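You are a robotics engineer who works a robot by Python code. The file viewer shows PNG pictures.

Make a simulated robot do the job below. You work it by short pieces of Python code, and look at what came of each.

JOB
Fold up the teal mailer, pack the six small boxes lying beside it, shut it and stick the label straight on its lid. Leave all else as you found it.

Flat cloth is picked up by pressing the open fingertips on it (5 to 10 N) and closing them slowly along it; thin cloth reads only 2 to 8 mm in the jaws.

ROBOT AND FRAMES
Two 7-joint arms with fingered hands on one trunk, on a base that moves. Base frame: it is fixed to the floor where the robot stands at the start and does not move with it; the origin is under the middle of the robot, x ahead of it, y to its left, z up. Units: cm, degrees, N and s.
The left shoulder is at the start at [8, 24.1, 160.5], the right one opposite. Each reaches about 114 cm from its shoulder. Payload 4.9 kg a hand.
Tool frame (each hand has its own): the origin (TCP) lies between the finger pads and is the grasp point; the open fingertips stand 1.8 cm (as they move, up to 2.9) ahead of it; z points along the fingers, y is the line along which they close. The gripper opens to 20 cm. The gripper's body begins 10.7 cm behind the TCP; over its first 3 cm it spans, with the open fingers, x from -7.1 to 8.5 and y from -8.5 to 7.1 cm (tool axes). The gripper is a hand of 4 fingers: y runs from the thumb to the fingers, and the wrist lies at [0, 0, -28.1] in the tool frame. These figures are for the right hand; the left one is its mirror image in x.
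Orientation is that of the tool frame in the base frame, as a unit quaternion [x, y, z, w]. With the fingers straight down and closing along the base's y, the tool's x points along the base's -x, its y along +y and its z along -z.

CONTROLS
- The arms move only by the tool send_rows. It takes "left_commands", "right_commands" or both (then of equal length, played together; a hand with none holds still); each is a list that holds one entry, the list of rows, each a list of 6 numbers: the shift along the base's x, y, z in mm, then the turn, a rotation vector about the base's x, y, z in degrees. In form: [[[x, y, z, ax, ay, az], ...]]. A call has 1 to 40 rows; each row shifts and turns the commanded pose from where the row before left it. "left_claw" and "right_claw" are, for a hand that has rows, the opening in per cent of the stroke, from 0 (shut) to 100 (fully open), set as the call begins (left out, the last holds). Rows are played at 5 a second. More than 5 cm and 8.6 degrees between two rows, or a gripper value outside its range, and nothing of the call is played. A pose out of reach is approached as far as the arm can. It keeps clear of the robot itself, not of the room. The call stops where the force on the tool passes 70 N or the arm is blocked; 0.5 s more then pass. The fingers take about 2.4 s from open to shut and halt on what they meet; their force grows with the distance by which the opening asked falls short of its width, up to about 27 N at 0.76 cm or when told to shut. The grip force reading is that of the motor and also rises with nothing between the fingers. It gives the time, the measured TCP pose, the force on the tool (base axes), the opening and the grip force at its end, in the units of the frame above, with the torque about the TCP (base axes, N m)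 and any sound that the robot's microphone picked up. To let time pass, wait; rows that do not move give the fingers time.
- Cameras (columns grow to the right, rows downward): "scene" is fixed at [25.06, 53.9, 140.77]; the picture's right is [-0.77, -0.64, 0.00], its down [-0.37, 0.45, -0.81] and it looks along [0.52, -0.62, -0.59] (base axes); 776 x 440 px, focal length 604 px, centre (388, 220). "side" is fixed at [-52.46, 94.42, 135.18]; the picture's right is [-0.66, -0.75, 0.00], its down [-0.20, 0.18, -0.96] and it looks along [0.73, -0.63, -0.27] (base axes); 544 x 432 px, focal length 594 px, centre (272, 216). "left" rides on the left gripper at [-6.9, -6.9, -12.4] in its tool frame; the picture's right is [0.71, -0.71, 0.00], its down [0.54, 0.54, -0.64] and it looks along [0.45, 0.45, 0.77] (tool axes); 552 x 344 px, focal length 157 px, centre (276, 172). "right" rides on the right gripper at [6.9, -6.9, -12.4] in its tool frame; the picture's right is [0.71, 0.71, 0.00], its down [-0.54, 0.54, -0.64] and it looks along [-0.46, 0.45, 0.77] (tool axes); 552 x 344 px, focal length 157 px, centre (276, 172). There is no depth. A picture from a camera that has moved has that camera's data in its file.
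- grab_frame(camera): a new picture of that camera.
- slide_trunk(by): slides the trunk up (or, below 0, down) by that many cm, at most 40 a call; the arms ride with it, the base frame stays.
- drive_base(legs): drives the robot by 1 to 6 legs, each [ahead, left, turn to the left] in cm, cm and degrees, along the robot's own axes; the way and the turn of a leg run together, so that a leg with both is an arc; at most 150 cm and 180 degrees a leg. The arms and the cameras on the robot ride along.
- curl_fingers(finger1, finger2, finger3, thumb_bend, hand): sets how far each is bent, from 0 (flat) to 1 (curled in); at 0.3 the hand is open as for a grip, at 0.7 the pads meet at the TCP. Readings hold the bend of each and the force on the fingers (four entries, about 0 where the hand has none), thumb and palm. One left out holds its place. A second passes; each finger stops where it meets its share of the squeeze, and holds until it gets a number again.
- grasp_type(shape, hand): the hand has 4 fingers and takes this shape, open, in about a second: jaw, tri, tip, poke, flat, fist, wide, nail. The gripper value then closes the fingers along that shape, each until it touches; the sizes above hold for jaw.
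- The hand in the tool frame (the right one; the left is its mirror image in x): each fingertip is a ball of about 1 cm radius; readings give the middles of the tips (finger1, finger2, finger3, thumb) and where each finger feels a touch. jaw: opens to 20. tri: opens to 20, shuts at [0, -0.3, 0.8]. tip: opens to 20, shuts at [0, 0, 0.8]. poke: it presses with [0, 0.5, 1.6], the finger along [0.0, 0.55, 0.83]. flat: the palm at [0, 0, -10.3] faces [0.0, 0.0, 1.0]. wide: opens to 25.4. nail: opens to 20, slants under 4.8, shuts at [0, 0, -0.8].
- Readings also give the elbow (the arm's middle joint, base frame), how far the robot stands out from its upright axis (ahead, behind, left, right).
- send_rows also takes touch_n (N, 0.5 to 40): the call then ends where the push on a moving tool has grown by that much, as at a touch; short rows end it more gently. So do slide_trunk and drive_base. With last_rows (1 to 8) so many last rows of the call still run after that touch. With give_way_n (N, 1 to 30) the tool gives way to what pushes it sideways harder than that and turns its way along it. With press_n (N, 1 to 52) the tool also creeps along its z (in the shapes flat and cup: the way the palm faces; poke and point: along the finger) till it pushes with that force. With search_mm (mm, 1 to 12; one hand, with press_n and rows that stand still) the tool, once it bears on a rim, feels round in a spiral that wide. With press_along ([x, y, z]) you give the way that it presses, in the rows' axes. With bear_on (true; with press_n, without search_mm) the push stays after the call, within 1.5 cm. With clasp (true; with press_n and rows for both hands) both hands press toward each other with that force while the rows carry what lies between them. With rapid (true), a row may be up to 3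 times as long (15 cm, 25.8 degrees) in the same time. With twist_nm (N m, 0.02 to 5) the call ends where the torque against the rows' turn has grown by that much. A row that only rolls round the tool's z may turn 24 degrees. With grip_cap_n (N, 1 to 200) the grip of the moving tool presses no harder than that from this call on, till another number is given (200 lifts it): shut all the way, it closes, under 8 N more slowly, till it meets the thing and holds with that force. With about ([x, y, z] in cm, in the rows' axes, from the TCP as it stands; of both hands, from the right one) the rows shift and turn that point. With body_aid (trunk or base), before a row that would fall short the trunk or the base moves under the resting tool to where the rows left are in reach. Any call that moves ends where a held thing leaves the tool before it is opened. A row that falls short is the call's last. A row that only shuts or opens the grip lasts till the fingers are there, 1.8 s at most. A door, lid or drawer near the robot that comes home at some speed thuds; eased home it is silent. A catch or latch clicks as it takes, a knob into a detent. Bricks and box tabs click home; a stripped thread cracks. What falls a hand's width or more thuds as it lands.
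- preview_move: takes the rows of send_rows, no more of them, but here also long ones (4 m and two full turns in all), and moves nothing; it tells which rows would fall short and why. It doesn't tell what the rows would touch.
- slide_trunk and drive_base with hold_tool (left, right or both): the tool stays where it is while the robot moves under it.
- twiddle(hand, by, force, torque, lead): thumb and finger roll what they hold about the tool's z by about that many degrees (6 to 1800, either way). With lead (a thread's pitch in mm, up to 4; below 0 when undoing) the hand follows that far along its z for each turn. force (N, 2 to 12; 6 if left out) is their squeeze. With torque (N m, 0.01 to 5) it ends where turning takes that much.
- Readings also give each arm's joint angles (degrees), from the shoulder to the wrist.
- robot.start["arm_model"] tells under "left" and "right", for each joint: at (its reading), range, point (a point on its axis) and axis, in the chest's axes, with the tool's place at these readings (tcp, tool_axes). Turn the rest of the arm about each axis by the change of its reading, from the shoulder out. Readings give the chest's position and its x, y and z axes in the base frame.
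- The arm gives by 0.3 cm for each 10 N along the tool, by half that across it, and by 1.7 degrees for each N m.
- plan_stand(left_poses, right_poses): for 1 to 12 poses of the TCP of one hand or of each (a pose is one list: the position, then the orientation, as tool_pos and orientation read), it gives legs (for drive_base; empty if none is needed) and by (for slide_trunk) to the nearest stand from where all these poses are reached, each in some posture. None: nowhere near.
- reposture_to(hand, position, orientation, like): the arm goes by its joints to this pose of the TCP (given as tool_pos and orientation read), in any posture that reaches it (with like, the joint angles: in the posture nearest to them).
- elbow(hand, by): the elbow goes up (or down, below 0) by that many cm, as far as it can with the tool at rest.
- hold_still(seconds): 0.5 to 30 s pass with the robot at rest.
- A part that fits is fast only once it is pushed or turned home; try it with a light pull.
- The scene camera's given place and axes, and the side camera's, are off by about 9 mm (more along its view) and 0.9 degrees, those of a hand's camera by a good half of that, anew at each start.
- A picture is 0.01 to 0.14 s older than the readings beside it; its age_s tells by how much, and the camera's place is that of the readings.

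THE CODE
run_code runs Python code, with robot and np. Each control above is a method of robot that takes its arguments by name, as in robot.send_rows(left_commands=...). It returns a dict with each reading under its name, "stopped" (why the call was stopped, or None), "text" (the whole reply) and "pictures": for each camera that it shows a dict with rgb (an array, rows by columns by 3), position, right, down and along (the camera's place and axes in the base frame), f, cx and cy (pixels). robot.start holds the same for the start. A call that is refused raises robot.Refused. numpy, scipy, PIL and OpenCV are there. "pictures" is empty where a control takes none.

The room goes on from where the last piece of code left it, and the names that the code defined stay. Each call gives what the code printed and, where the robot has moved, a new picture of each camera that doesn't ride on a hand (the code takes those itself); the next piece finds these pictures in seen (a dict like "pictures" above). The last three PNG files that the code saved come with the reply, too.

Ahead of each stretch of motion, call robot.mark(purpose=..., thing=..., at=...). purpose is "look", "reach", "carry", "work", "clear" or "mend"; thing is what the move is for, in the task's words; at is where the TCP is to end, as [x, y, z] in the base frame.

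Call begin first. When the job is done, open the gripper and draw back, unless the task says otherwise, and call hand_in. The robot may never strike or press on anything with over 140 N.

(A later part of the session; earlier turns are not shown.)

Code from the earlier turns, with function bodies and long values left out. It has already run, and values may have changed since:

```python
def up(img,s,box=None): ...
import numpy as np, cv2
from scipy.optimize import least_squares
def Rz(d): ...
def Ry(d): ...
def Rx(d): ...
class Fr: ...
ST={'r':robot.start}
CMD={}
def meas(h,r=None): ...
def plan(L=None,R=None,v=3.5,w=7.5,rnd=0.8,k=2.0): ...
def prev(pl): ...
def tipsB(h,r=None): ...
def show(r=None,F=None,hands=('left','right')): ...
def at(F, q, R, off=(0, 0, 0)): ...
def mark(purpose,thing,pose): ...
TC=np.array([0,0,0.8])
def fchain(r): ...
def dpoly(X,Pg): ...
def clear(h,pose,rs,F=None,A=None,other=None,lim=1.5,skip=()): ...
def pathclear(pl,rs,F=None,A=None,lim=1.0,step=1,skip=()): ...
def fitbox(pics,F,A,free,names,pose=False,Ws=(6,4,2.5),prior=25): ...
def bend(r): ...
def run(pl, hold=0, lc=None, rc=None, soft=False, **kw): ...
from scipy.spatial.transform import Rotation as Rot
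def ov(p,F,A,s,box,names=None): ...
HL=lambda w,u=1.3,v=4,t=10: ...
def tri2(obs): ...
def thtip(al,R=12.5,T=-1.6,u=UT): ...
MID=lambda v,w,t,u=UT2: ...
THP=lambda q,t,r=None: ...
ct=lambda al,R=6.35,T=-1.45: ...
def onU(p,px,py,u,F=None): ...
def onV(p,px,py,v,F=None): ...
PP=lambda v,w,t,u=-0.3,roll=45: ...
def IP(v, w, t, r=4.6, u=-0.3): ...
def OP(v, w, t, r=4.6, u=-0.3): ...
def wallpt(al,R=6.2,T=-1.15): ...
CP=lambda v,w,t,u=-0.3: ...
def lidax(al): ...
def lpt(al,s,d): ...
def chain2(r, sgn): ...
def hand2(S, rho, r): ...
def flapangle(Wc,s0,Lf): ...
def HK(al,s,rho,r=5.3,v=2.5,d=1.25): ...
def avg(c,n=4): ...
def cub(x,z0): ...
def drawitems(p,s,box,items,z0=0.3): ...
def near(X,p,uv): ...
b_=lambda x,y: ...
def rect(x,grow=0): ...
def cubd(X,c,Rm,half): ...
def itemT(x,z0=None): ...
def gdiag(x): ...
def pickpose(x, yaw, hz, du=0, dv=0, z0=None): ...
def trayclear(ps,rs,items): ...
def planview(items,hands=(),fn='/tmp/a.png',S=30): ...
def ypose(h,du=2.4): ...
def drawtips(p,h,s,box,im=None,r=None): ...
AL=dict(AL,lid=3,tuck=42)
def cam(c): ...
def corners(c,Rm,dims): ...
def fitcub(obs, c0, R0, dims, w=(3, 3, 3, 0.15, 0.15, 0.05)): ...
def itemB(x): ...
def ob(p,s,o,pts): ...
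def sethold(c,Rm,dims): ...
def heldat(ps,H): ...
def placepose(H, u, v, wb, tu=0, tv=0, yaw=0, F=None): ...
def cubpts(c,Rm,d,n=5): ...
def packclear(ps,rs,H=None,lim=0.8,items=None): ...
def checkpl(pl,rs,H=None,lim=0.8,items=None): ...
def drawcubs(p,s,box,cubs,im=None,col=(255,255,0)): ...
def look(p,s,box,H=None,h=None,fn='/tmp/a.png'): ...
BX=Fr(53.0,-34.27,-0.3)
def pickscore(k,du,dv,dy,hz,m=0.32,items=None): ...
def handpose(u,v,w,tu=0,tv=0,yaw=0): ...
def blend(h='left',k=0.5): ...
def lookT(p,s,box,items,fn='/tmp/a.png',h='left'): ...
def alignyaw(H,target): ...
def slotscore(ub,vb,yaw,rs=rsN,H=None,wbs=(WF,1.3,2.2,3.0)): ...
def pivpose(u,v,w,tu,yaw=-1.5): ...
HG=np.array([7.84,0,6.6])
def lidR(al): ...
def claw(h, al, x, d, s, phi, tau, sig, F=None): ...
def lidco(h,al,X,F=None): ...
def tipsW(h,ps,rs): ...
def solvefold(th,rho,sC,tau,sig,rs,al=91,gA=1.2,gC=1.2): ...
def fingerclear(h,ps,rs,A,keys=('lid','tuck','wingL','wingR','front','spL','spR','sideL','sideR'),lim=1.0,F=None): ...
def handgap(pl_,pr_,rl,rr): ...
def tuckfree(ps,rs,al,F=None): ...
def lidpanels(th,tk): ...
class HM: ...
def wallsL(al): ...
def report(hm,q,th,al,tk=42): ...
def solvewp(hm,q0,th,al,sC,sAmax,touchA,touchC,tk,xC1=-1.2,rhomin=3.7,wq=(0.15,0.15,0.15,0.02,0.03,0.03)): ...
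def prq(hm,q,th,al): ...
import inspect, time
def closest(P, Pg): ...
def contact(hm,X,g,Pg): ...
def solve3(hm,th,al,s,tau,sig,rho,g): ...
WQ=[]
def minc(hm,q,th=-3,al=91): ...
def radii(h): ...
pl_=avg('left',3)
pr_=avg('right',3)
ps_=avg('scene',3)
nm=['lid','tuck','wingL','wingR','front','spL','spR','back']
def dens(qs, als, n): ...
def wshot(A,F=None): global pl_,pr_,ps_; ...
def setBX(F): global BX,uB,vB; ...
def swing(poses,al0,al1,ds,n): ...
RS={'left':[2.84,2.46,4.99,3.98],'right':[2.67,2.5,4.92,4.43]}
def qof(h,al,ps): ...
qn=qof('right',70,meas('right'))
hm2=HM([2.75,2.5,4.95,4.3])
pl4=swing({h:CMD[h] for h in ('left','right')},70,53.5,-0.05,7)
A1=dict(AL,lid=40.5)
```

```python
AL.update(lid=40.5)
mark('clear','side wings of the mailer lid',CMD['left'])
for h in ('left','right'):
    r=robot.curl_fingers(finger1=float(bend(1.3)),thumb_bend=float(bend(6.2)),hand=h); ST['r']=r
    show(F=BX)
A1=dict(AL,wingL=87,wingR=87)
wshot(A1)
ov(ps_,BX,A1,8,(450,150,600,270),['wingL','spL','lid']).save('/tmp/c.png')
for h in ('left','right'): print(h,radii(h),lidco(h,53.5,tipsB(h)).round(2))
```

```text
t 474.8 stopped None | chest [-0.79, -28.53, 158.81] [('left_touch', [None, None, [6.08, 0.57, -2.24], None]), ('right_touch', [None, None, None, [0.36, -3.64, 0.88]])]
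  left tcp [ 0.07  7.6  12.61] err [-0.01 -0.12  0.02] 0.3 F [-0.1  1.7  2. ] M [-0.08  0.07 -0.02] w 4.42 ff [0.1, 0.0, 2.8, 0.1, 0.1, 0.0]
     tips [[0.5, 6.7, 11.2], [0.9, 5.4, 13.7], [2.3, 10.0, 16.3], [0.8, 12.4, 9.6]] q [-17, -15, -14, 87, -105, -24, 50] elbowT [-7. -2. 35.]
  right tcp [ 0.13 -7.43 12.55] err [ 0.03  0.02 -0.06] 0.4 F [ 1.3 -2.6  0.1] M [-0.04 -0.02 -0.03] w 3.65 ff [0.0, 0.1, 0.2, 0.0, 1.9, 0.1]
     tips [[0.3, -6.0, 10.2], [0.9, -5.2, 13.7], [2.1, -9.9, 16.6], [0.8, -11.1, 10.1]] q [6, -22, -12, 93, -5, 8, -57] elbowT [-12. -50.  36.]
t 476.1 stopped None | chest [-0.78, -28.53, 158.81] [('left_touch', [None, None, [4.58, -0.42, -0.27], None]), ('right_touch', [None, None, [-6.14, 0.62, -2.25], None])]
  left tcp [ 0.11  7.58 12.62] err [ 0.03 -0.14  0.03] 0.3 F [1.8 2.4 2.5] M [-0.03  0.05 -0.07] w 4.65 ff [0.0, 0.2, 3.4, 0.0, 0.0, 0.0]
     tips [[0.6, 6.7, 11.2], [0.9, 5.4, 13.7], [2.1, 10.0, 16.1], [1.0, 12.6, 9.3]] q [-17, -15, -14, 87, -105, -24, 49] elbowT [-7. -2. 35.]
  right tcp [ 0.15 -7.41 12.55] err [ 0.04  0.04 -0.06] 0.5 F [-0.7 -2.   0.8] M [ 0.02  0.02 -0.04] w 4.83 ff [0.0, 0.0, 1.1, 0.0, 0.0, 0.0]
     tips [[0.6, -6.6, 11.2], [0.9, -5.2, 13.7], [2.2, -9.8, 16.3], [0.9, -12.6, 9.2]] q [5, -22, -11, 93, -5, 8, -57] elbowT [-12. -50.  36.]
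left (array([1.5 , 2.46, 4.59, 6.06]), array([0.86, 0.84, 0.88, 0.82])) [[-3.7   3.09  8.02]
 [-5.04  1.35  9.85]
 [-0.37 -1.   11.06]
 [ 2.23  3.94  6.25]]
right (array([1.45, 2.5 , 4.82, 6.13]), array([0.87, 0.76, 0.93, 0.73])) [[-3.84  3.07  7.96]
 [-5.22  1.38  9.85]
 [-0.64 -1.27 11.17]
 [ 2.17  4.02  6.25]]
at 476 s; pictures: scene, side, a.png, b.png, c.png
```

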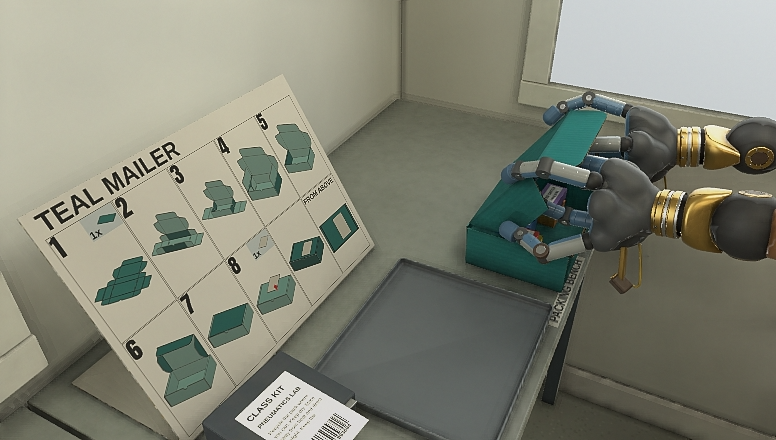

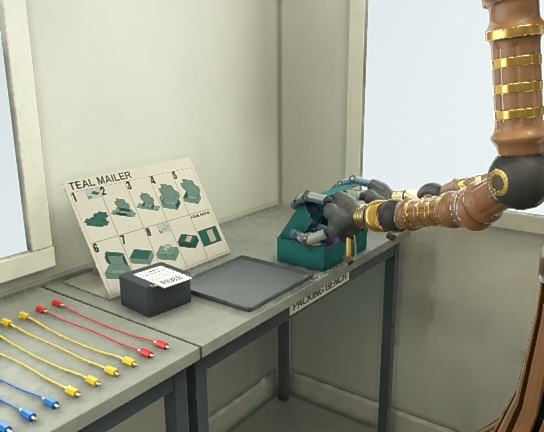

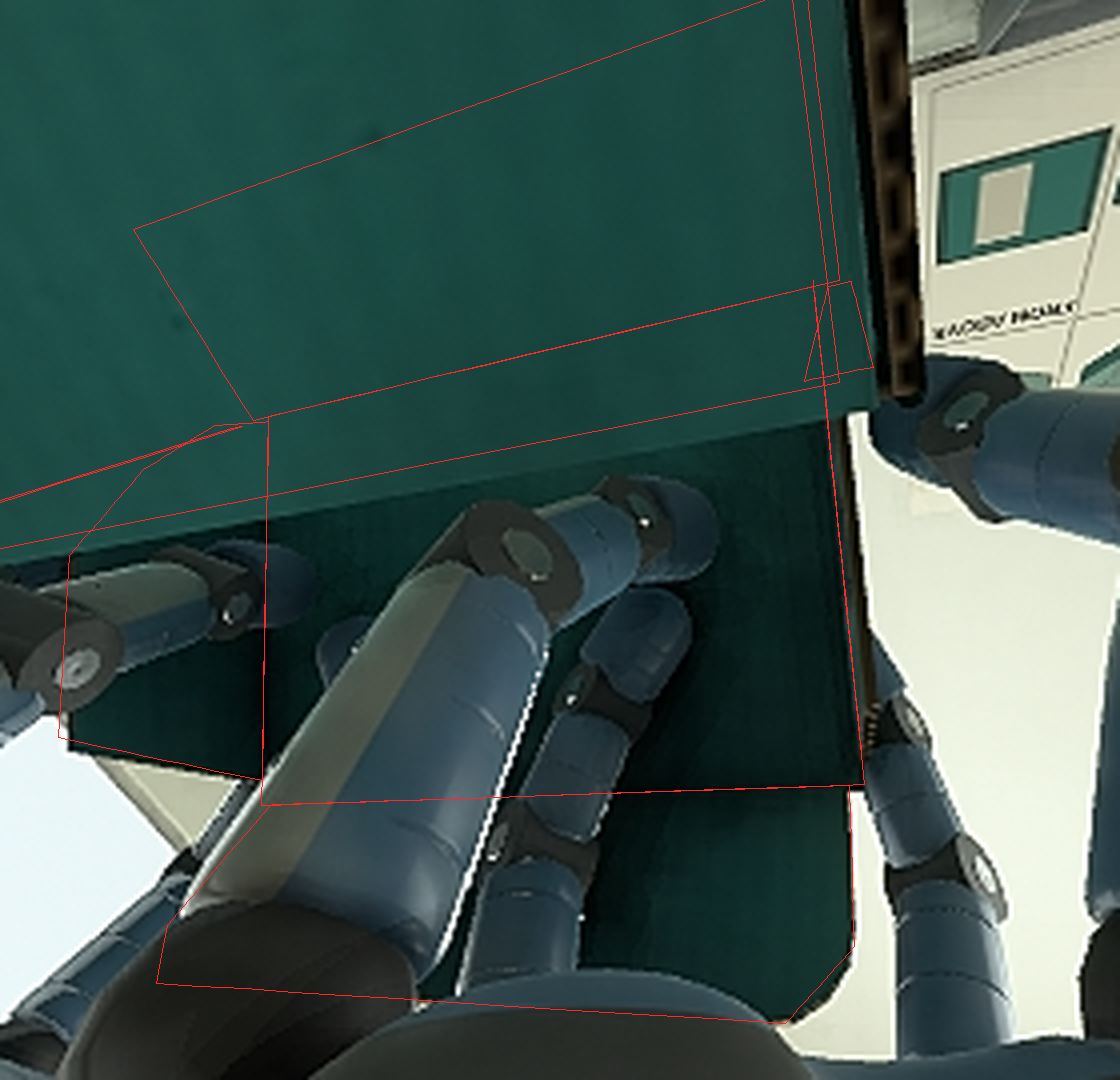

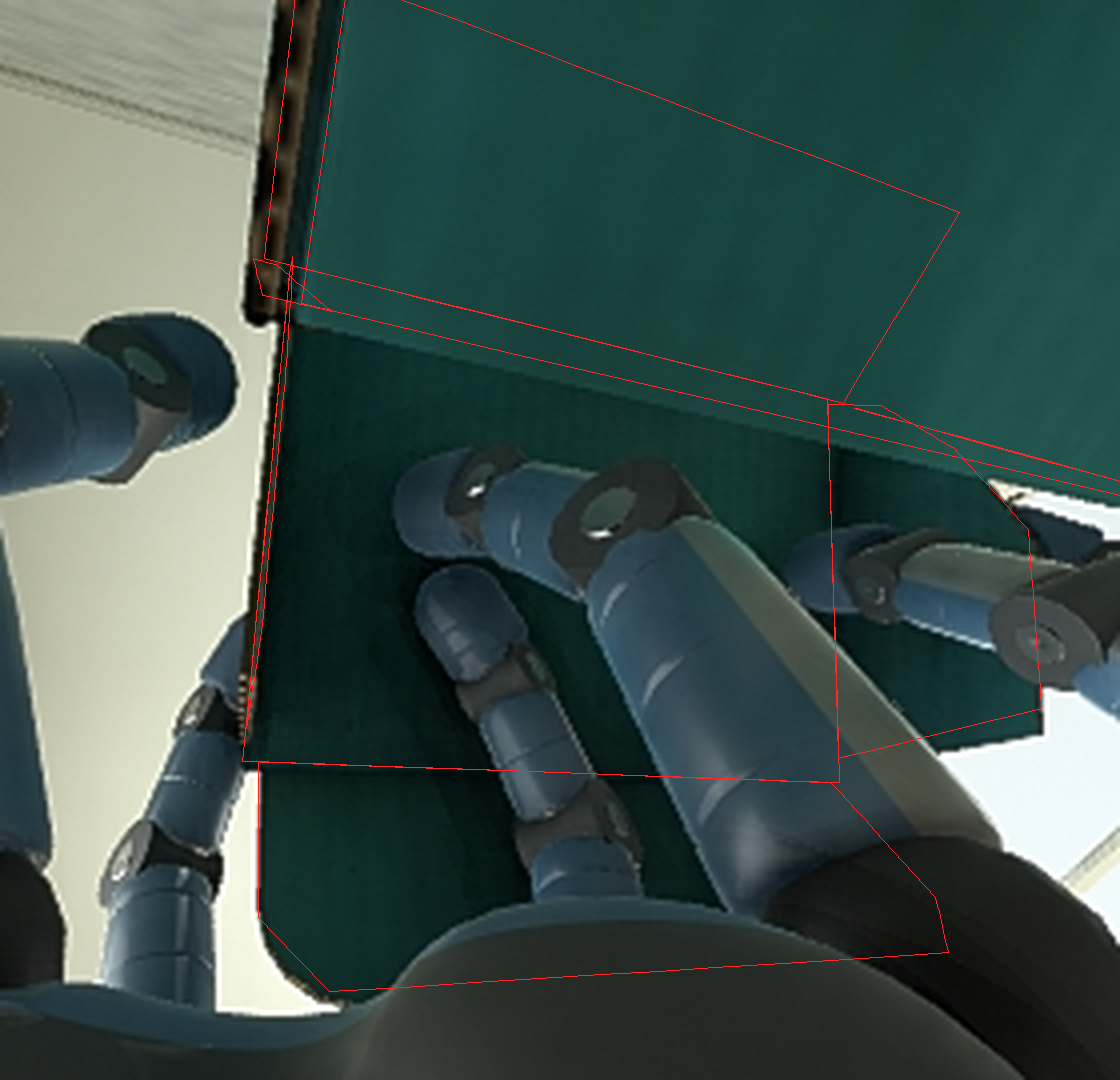

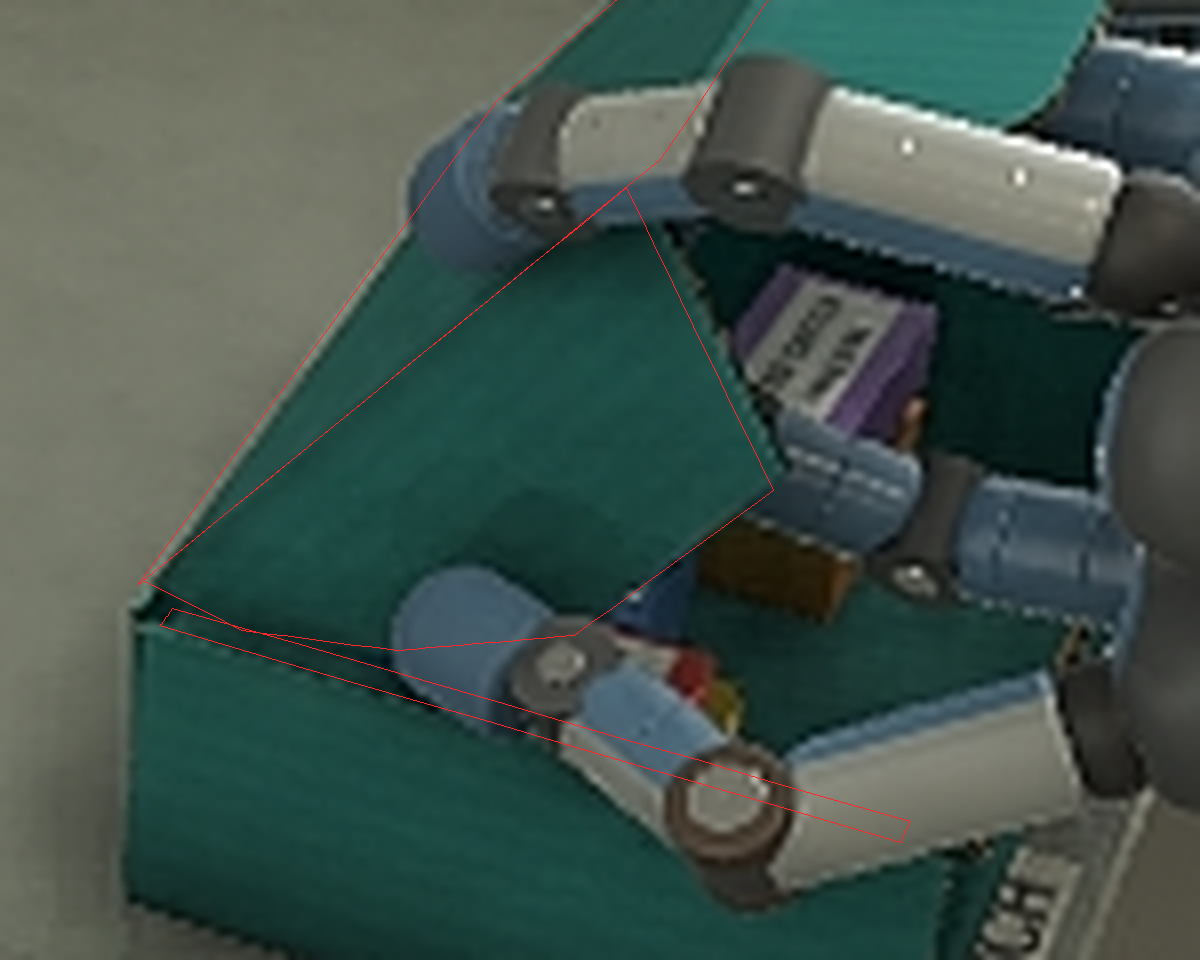

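```python
A1=dict(AL,wingL=86,wingR=87,tuck=48)
F2,A2=fitbox([pl_,pr_,ps_],BX,A1,['lid','wingL','wingR','tuck'],['wingL','wingR','tuck','sideL','lid'],pose=True,Ws=(4,2.5))
ov(ps_,F2,A2,6,(440,90,640,300),['wingL','spL','lid','tuck','sideL','front']).save('/tmp/a.png')
ov(pl_,F2,A2,2.4,(0,0,552,344),nm+['sideL','sideR']).save('/tmp/b.png'); ov(pr_,F2,A2,2.4,(0,0,552,344),nm+['sideL','sideR']).save('/tmp/c.png')
print(np.round(fchain(4.6),2))
RS={h:list(radii(h)[0]) for h in ('left','right')}
for h in RS:
    p,R=meas(h); t=ST['r'][h+'_touch'][2]; print(h,lidco(h,94-A2['lid'],tipsB(h),F2).round(2).tolist(),'touch',lidco(h,94-A2['lid'],p+R@t,F2).round(2))
```

```text
fit {'lid': (38.1, 0.3), 'wingL': (88.5, 2.0), 'wingR': (85.4, 0.6), 'tuck': (47.6, 1.7), 'a': (52.3, 0.0), 'b': (-34.0, 0.0), 'h': (-0.5, 0.2)} 113 0.39
[[  5.8  -11.3 ]
 [  7.72  -4.95]
 [  6.08  -1.33]
 [  4.6    0.8 ]]
left [[-3.95, 3.11, 7.68], [-5.29, 1.45, 9.57], [-0.62, -0.86, 10.88], [1.99, 3.88, 5.87]] touch [-0.35 -0.02 11.64]
right [[-3.59, 3.11, 7.63], [-4.97, 1.5, 9.59], [-0.39, -1.08, 11.03], [2.41, 4.01, 5.9]] touch [ 0.11  0.04 14.31]
at 476 s; pictures: a.png, b.png, c.png
```

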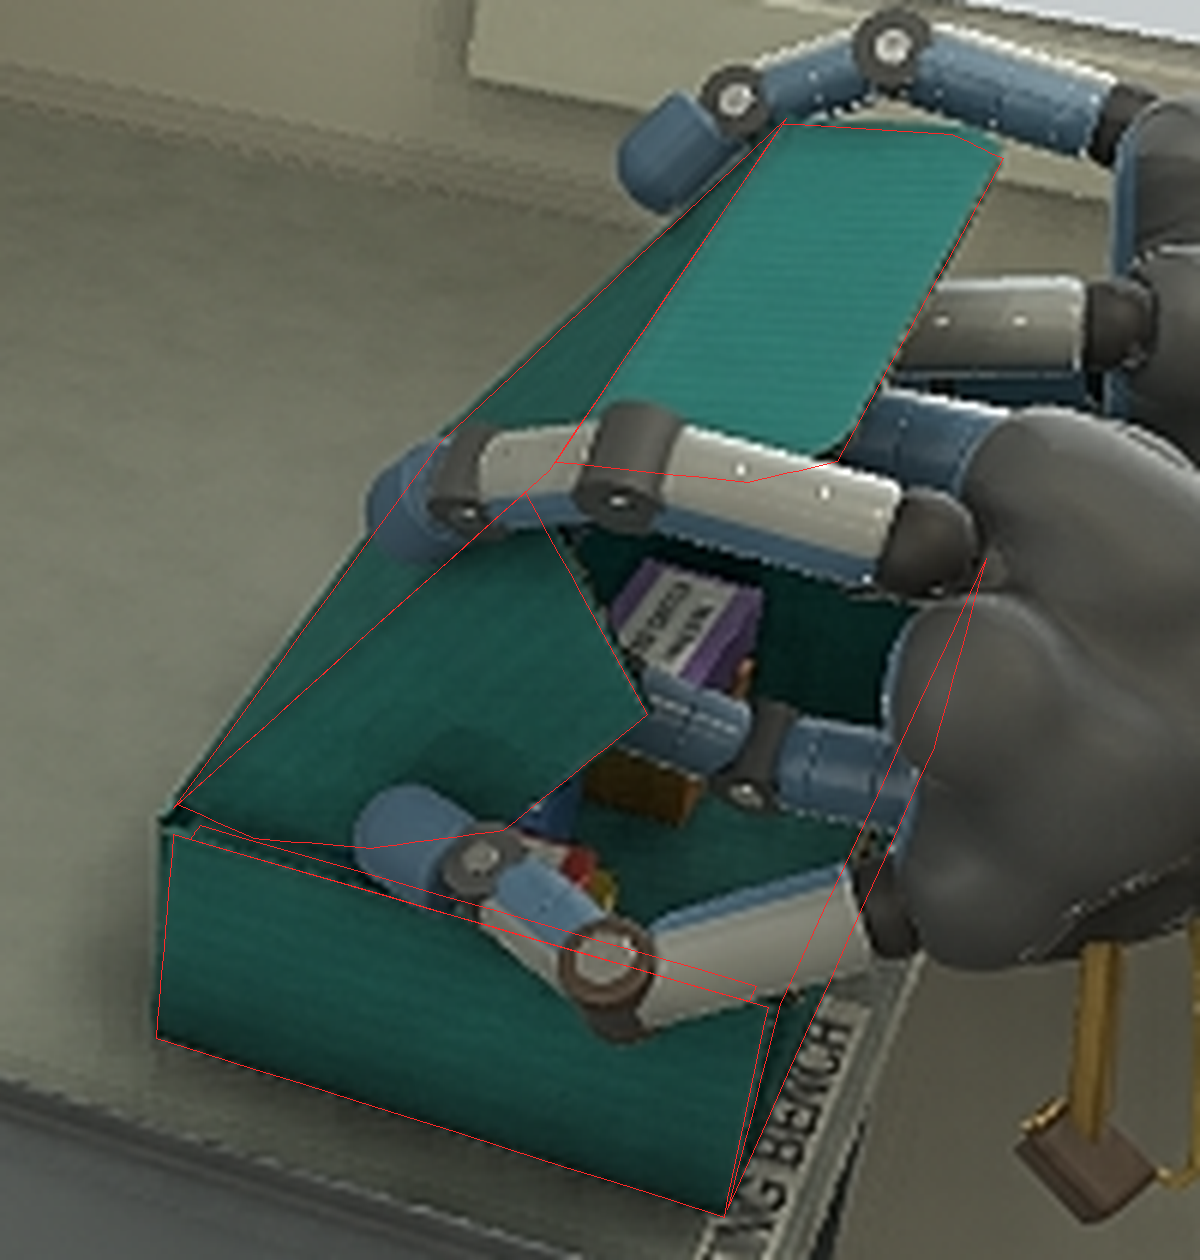

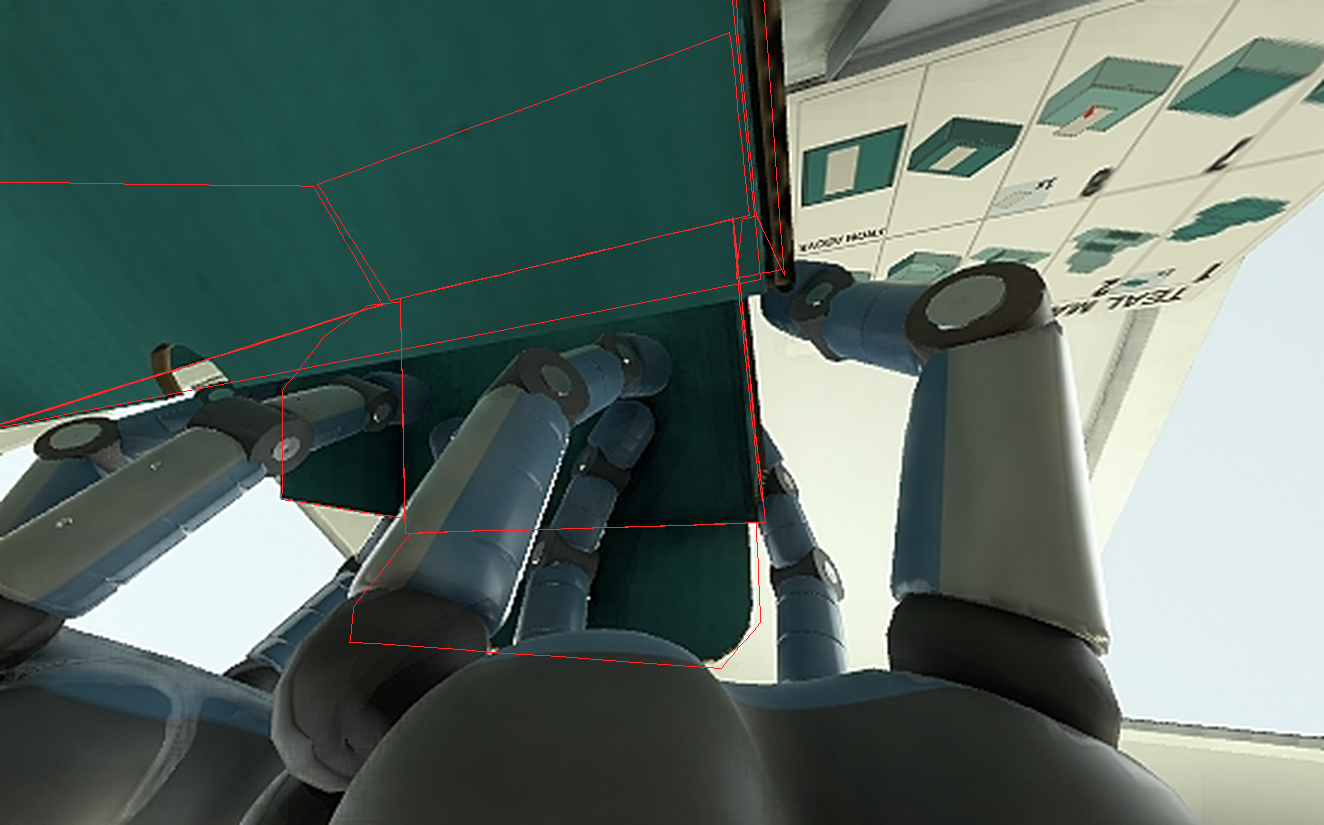

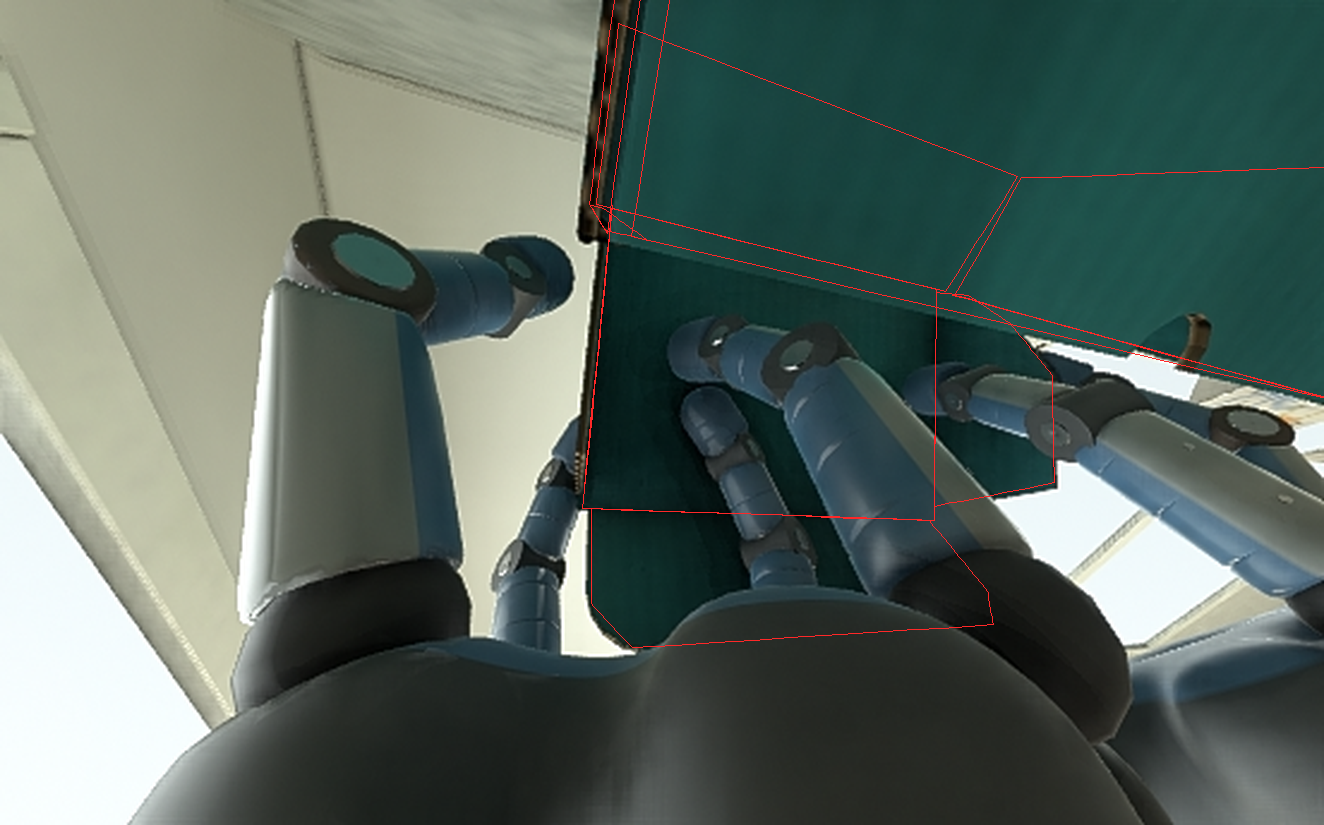

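```python
setBX(Fr(52.33,-34.05,-0.5)); AL.update(lid=39,wingL=86,wingR=86,tuck=48); aN=55
qR=qof('right',aN,meas('right')); qL=qof('left',aN,meas('left')); print(qR.round(2),qL.round(2))
hmR=HM([1.45,2.5,4.7,6.15]); hmL=HM([1.5,2.46,4.5,6.1])
def band(hm,q0,q1,al,n=9,want=0.7,th=86,tk=48,init=None):
    sc=np.array([1,1,1,.09,.09,.09]); Q0=init if init is not None else np.linspace(q0,q1,n+2)[1:-1]
    def cl(q):
        X=hm.L(q); wing,lid,tuck=lidpanels(th,tk); fr,sp=WL
        return np.concatenate([np.array([(dpoly(X,Pg)-hm.rad-0.15-e)[hm.g[g]].min() for g in hm.g]) for Pg,e in ((wing,0),(lid,0),(tuck,0),(fr,0.2),(sp,0.1))])
    WL=wallsL(al)
    def res(y):
        Q=np.vstack([q0,y.reshape(-1,6),q1]); out=[]
        for i,q in enumerate(Q[1:-1]): out.append(4*np.minimum(0,cl(q)-min(want,0.3*(i+1))))
        return np.r_[np.concatenate(out),(np.diff(Q,axis=0)*sc).ravel()*0.5,(np.diff(Q,2,axis=0)*sc).ravel()*0.8]
    from scipy.sparse import lil_matrix
    s=least_squares(res,Q0.ravel(),x_scale=np.tile(1/sc,len(Q0)),max_nfev=15)
    return np.vstack([s.x.reshape(-1,6),q1])
init=np.array([[-2.1,2.0,8.9,25,41,10],[-1.3,2.3,9.2,24,41,10],[-1.0,3.3,10,24,41,10],[-1,4.5,11,24,41,10],[-0.7,5.7,12,24,41,10],[0.5,6.6,13,22,40,10],[2.5,7,14,18,38,10]])
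t0=time.time()
QX=band(hmR,qR,np.array([5,7,15.3,14,35,10]),aN,init=init)
for q in QX:
    X,o=report(hmR,q,86,aN,48); print(q.round(1),{k:round(float(v),1) for k,v in o.items() if v<0.9 and k!='gap'})
print(time.time()-t0)
```

```text
[-2.94  2.12  8.55 27.71 43.1   9.96] [-3.07  2.09  8.61 27.63 43.35 10.47]
[-1.4  2.3  8.9 30.6 44.8 14.5] {'wing-f3': 0.3, 'lid-f2': 0.4, 'lid-f3': 0.3, 'tuck-f2': 0.3}
[-0.9  3.2  9.4 30.7 46.1 16.6] {'wing-f1': 0.8, 'wing-f3': 0.6, 'lid-f3': 0.6, 'tuck-f2': 0.6}
[-0.7  4.3 10.2 30.7 45.2 17.5] {'wing-f1': 0.7, 'wing-f3': 0.7, 'tuck-f2': 0.8}
[-0.5  5.4 11.1 29.6 43.2 17.5] {'wing-f1': 0.7, 'wing-f3': 0.8}
[ 0.2  6.2 12.1 27.  40.9 16.5] {'wing-f1': 0.7}
[ 1.6  6.7 13.2 23.3 38.8 14.7] {}
[ 3.2  6.9 14.2 18.8 36.9 12.5] {}
[ 5.   7.  15.3 14.  35.  10. ] {}
45.280256032943726
at 476 s; pictures: none, as the robot has not moved
```

```python
def hp(h,c,tu=0,tv=0,yaw=0,F=None):
    # centre of the four tips at c; wrist leaned toward the robot by tu, to the left by tv; yaw 0: camera near, +90: camera right
    F=F or BX; z=np.array([0,0,-1.]); cd=np.array([-1.,0,0]); e=np.cross(z,cd)
    if h=='right': x=(cd+e)/2**.5; y=(e-cd)/2**.5
    else: y=(-cd-e)/2**.5*1; x=np.cross(y,z)
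    R=np.c_[x,y,z]
    cc=R@np.array([1 if h=='right' else -1,-1,0])/2**.5
    assert np.allclose(cc,cd) and np.linalg.det(R)>0.99,(cc,np.linalg.det(R))
    return at(F,c,Rx(-tv)@Ry(-tu)@Rz(yaw)@R,TC)
print(Rot.from_matrix(hp('left',[0,0,0],10,5,30)[1]@handpose(0,0,0,10,5,30)[1].T).magnitude())
def lidpt(al,s,d,v=0):
    es,ed=lidR(al); return HG+s*es+d*ed+[0,v,0]
def onlid(al,s,v,tu,d=-1.25,r=2.5,yaw=90):
    c=lidpt(al,s,d,v)+0.707*r*np.array([np.cos(np.radians(tu)),0,np.sin(np.radians(tu))])
    return hp('right',c,tu,0,yaw)
for tu in (-4,0,4):
    for al in (55,50,40,25,0):
        print(tu,al,fingerclear('right',onlid(al,9,-5,tu),[2.5]*4,dict(AL,lid=94-al),lim=0.8))
```

```text
1.8784017811951163e-16
-4 55 {'lid-f1tip': 0.1, 'lid-f2tip': 0.1}
-4 50 {'lid-f1tip': 0.1, 'lid-f2tip': 0.1}
-4 40 {'lid-f1tip': 0.1, 'lid-f2tip': 0.1}
-4 25 {'lid-f1tip': 0.1, 'lid-f2tip': 0.1}
-4 0 {'lid-f1tip': 0.11, 'lid-f2tip': 0.11, 'lid-f3tip': -0.14, 'lid-thtip': -0.14}
0 55 {'lid-f1dist': 0.09, 'lid-f2dist': 0.09, 'tuck-f1mid': 0.72, 'tuck-f2mid': 0.72}
0 50 {'lid-f1tip': 0.1, 'lid-f2tip': 0.1}
0 40 {'lid-f1tip': 0.1, 'lid-f2tip': 0.1}
0 25 {'lid-f1tip': 0.1, 'lid-f2tip': 0.1}
0 0 {'lid-f1tip': 0.11, 'lid-f2tip': 0.11, 'lid-f3tip': 0.11, 'lid-thtip': 0.11}
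4 55 {'lid-f1dist': 0.02, 'lid-f2dist': 0.02, 'tuck-f1mid': 0.34, 'tuck-f2mid': 0.34}
4 50 {'lid-f1dist': 0.1, 'lid-f2dist': 0.1}
4 40 {'lid-f1tip': 0.1, 'lid-f2tip': 0.1}
4 25 {'lid-f1tip': 0.1, 'lid-f2tip': 0.1}
4 0 {'lid-f1tip': 0.11, 'lid-f2tip': 0.11, 'lid-f3tip': 0.35, 'lid-thtip': 0.35}
at 476 s; pictures: none, as the robot has not moved
```

```python
ex=[claw('right',aN,*q) for q in QX[:6]]
e0=CMD['right']
plX=plan(R=ex,v=1.2,w=5,rnd=0.3)
print(len(plX['right']),BX.inv(ex[-1][0]).round(1))
pre=onlid(aN,9.8,-5,1,d=-2.3)
print(BX.inv(pre[0]).round(1))
way=[hp('right',[-5.5,-15.5,16.5],62,-8,30),hp('right',[-2.5,-15.5,20],42,-6,50),hp('right',[2.5,-11.5,21.3],18,-3,73),hp('right',[5.3,-6.5,19.3],4,0,88),pre]
CMD['right']=ex[-1]; plY=plan(R=way,v=2.2,w=7.5); CMD['right']=e0
print(len(plY['right']))
sk=('items','tray','earbL','earbR','earfL','earfR','inL','inR')
pathclear(plX,{'left':RS['left'],'right':RS['right']},BX,AL,lim=0.6,skip=sk)
print('--')
for i,ps in enumerate(plY['right']):
    f=min(1,i/6); rs=np.array(RS['right'])*(1-f)+2.5*f
    c=clear('right',ps,rs,BX,AL,other=(CMD['left'],RS['left']),lim=1.8,skip=sk)
    if c: print(i,c)
rest=[onlid(a,9,-5,2) for a in (50,40,25,10,0)]
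print(prev({'right':plX['right']+plY['right']+rest}))
```

```text
9 [ -5.9 -12.1  13.8]
[ 5.9 -5.  16.8]
17
0 r {'lid': (-0.2, 'f3dist'), 'tuck': (0.5, 'f2prox'), 'wingR': (-0.2, 'f3dist')}
1 r {'lid': (0.3, 'f3tip'), 'tuck': (0.4, 'f2prox'), 'wingR': (0.3, 'f3tip')}
--
0 {'tuck': (1.3, 'f2mid'), 'wingR': (1.5, 'f1tip')}
1 {'tuck': (0.9, 'f2mid')}
2 {'tuck': (1.1, 'f2dist')}
3 {'tuck': (1.0, 'f2dist')}
4 {'tuck': (1.0, 'f2dist')}
5 {'tuck': (1.3, 'f2dist')}
6 {'tuck': (1.6, 'f2dist')}
7 {'lid': (1.7, 'f2tip'), 'tuck': (1.5, 'f2dist')}
8 {'lid': (1.1, 'f2tip'), 'tuck': (1.2, 'f2tip')}
9 {'lid': (1.1, 'f2tip'), 'tuck': (1.2, 'f2tip')}
10 {'lid': (1.6, 'f2tip'), 'tuck': (1.6, 'f2tip')}
11 {'lid': (1.6, 'f1tip')}
12 {'lid': (1.5, 'f1dist'), 'tuck': (1.6, 'f1dist'), 'wingR': (1.7, 'f1tip')}
15 {'lid': (1.5, 'f1dist'), 'tuck': (1.7, 'f1mid')}
16 {'lid': (1.2, 'f1dist'), 'tuck': (1.5, 'f1mid')}
preview 31 rows: every row is in reach
right fingertips at the last pose, as now bent (base frame): [[59.1, -28.3, 87.7], [57.8, -25.7, 87.8], [62.6, -23.1, 87.9], [65.0, -30.5, 88.1]]
None
at 476 s; pictures: scene, side
```

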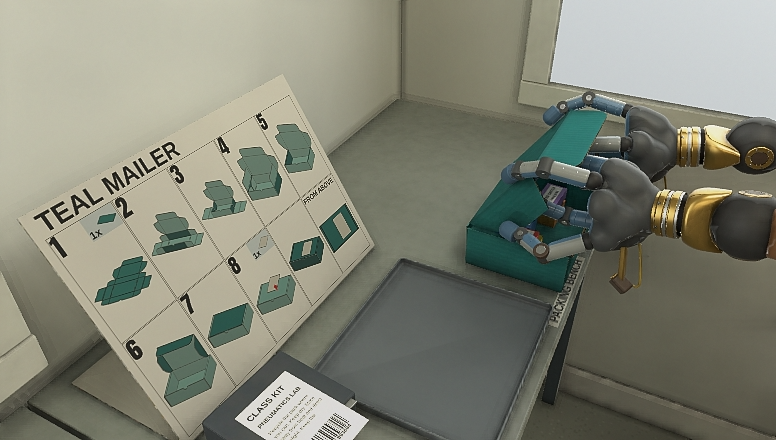

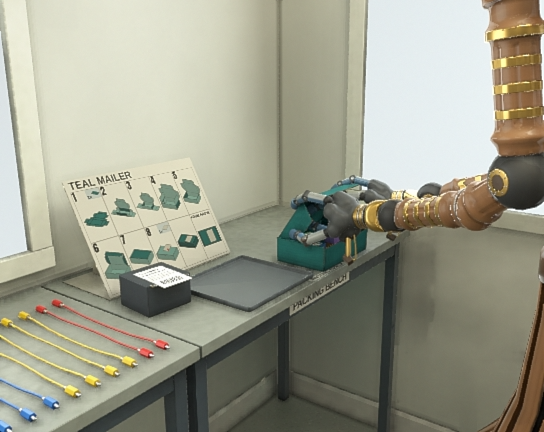

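```python
mark('clear','right wing of the mailer lid',ex[-1])
run(plX)
show(F=BX)
way=[hp('right',[-5.7,-16.3,16.5],62,-8,30),hp('right',[-2.5,-16.3,20.3],42,-6,50),hp('right',[2.8,-12,21.8],18,-3,73),hp('right',[5.5,-6.5,19.5],4,0,88),pre]
plY=plan(R=way,v=2.2,w=7.5)
for i,ps in enumerate(plY['right'][:6]):
    print(i,[clear('right',ps,rs,BX,AL,other=(CMD['left'],RS['left']),lim=1.2,skip=sk) for rs in (RS['right'],[2.5]*4)])
wshot(AL)
```

```text
>> ['left_touch: [-, -, [4.59, 0.31, 0.58], -]']
t 478.4 stopped None | chest [-0.77, -28.66, 158.65] [('left_touch', [None, None, [4.59, 0.31, 0.58], None])]
  left tcp [ 0.41  7.39 12.57] err [ 0.02 -0.18 -0.02] 0.2 F [0.2 1.1 0.3] M [-0.05  0.    0.05] w 4.66 ff [0.0, 0.0, 1.2, 0.0, 0.0, 0.0]
     tips [[0.9, 6.5, 11.2], [1.3, 5.1, 13.9], [2.4, 10.0, 16.5], [1.1, 12.4, 9.3]] q [-17, -15, -14, 87, -105, -24, 50] elbowT [-7. -2. 35.]
  right tcp [ -5.81 -12.2   13.81] err [ 0.11 -0.08  0.03] 0.3 F [ 0.1  0.5 -0.6] M [ 0.02 -0.01  0.02] w 4.92 ff [0.0, 0.1, 0.1, 0.0, 0.0, 0.1]
     tips [[-5.5, -11.4, 12.4], [-5.2, -9.9, 14.8], [-3.3, -14.7, 17.6], [-4.8, -17.5, 10.5]] q [-17, -31, 6, 103, -9, 3, -47] elbowT [-17. -58.  38.]
0 [{}, {}]
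1 [{}, {}]
2 [{}, {}]
3 [{}, {}]
4 [{}, {}]
5 [{}, {}]
at 483 s; pictures: scene, side, a.png, b.png, c.png
```

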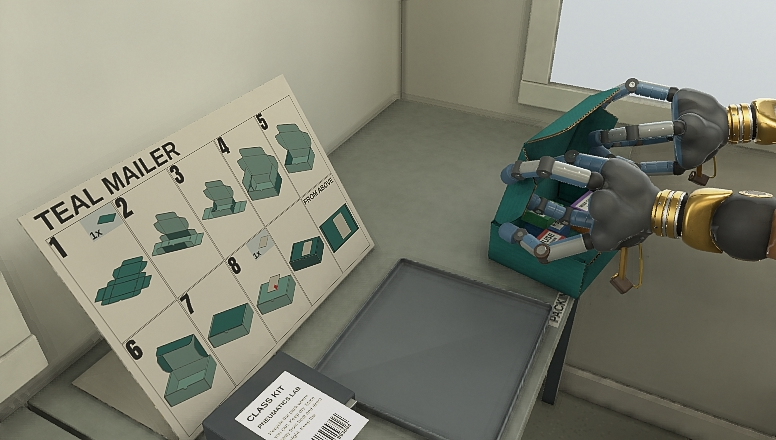

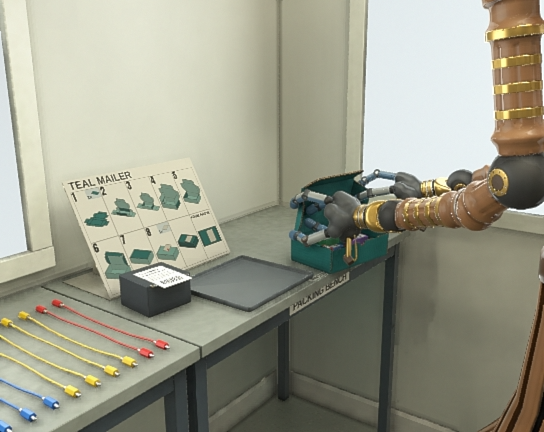

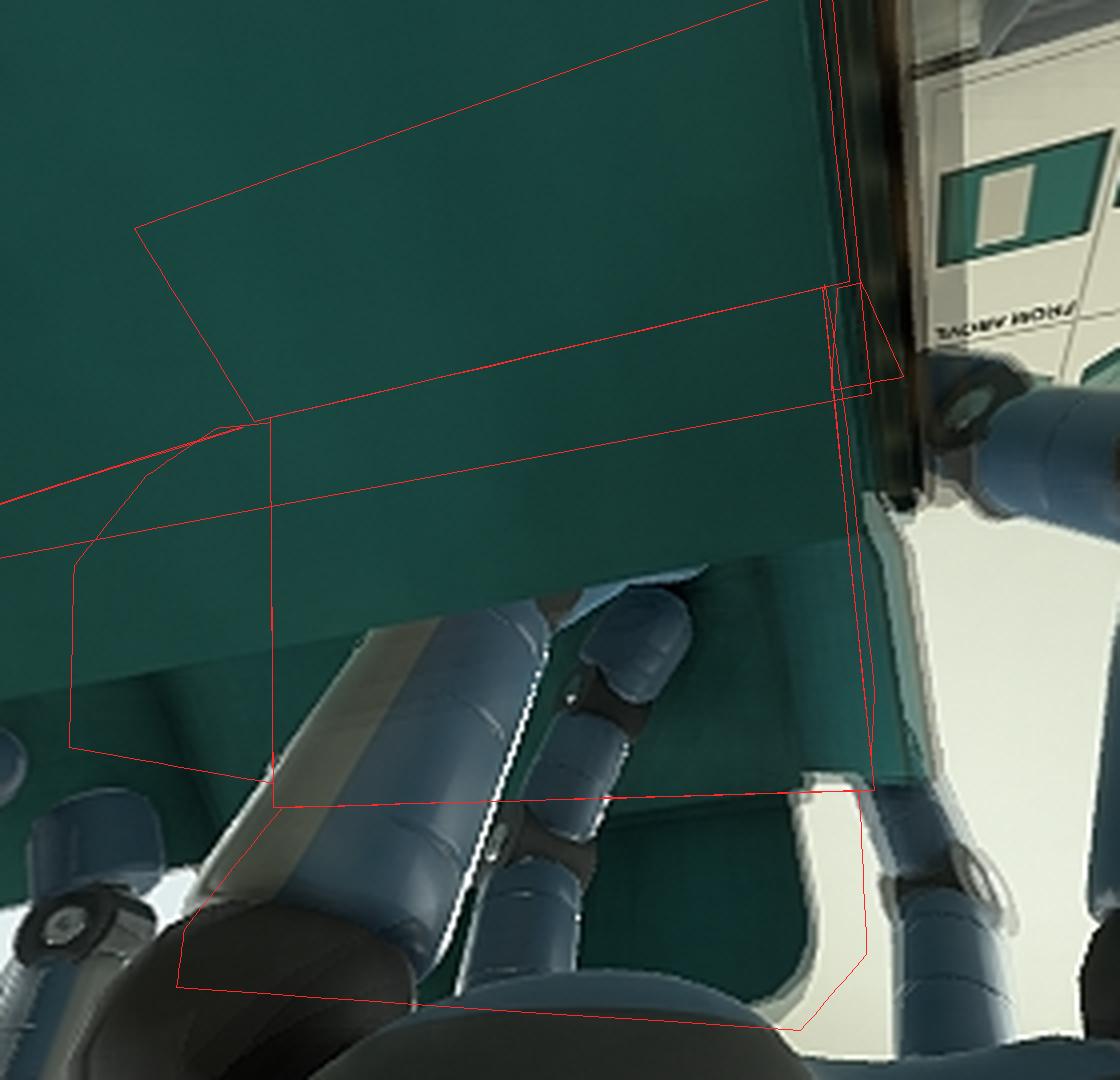

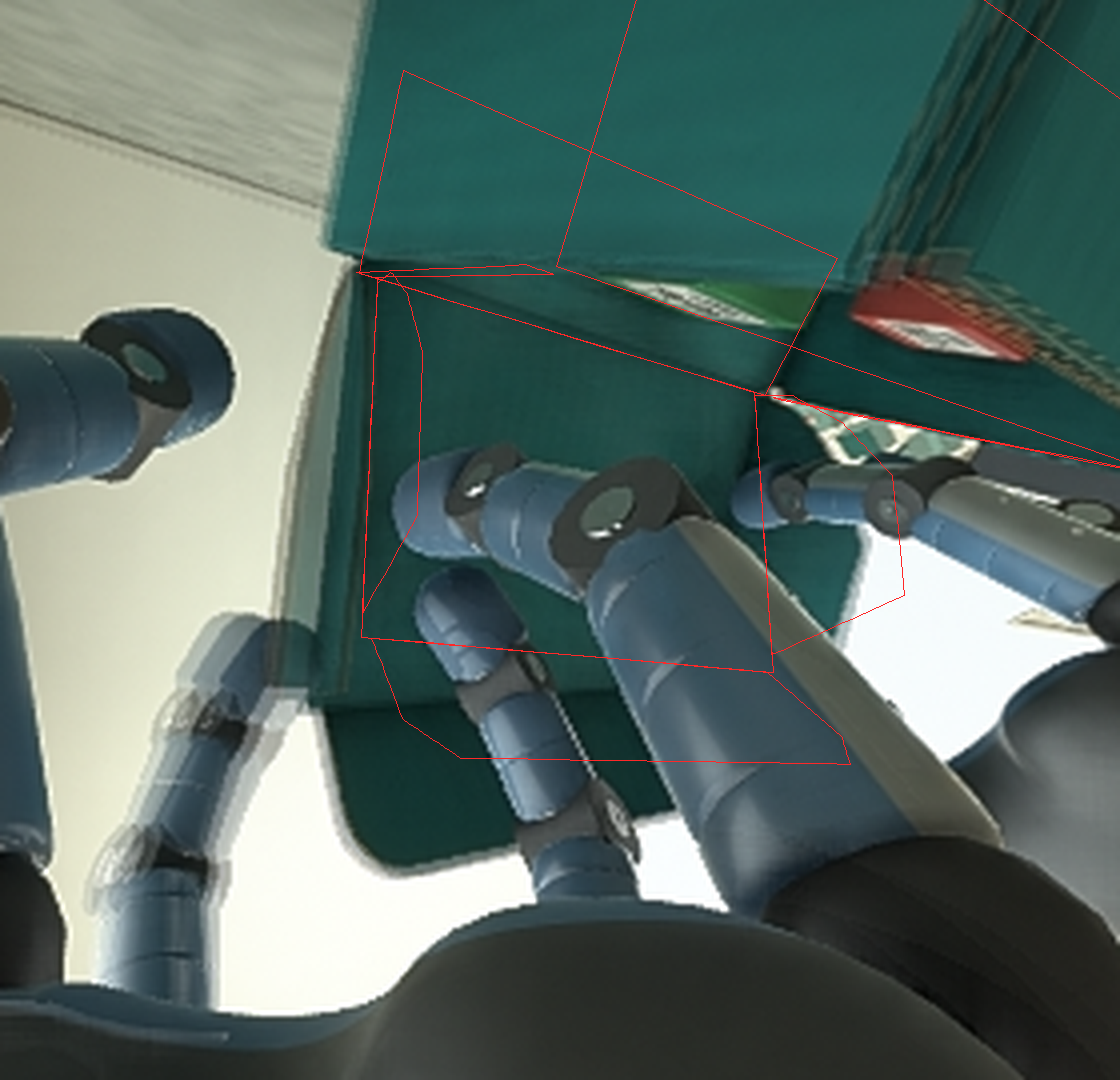

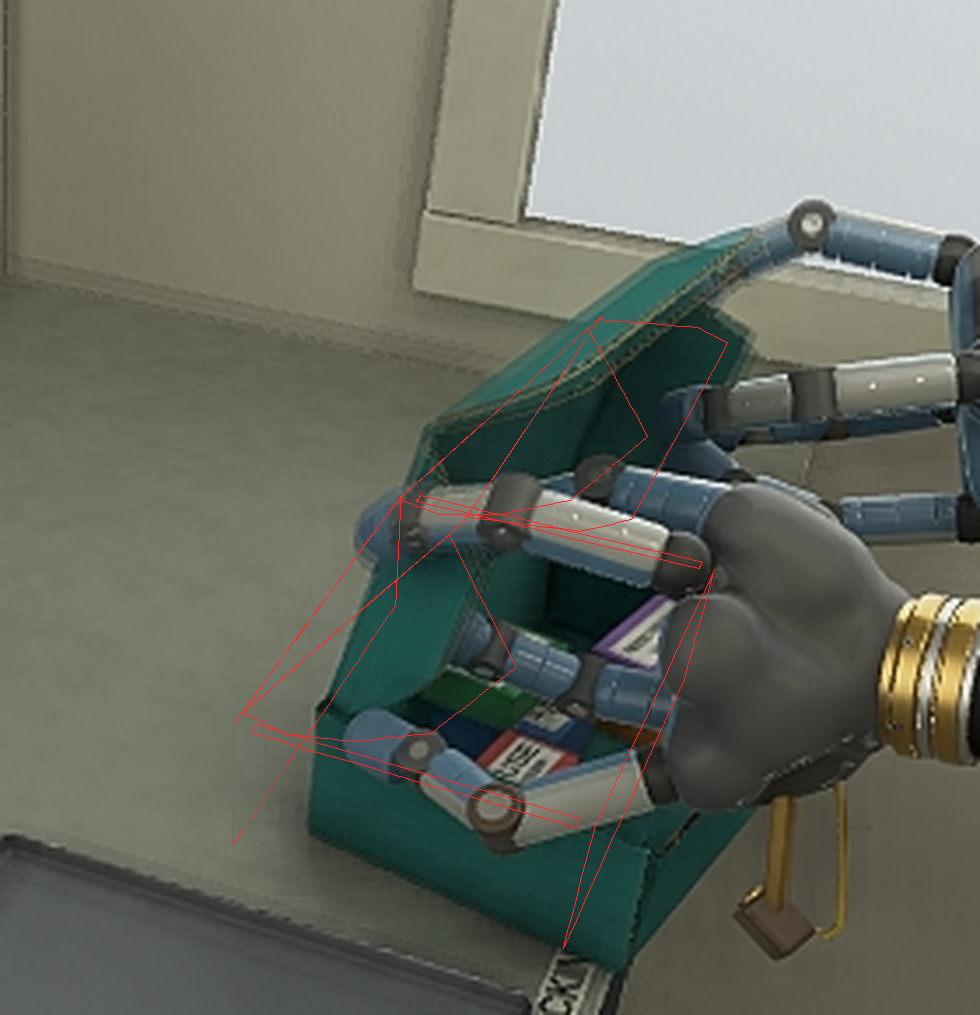

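```python
pl_=avg('left',2); pr_=avg('right',2); ps_=avg('scene',2); pd_=avg('side',2)
up(pl_['rgb'],2.4).save('/tmp/a.png'); up(pr_['rgb'],2.4).save('/tmp/b.png'); up(pd_['rgb'],6,(260,150,440,310)).save('/tmp/c.png')
r=robot.grab_frame(camera='scene'); ST['r']=r; show(F=BX)
```

```text
Traceback (most recent call last):
  File "code251", line 3, in <module>
    r=robot.grab_frame(camera='scene'); ST['r']=r; show(F=BX)
                                                   ~~~~^^^^^^
KeyError: 'clock'
at 484 s; pictures: a.png, b.png, c.png
```

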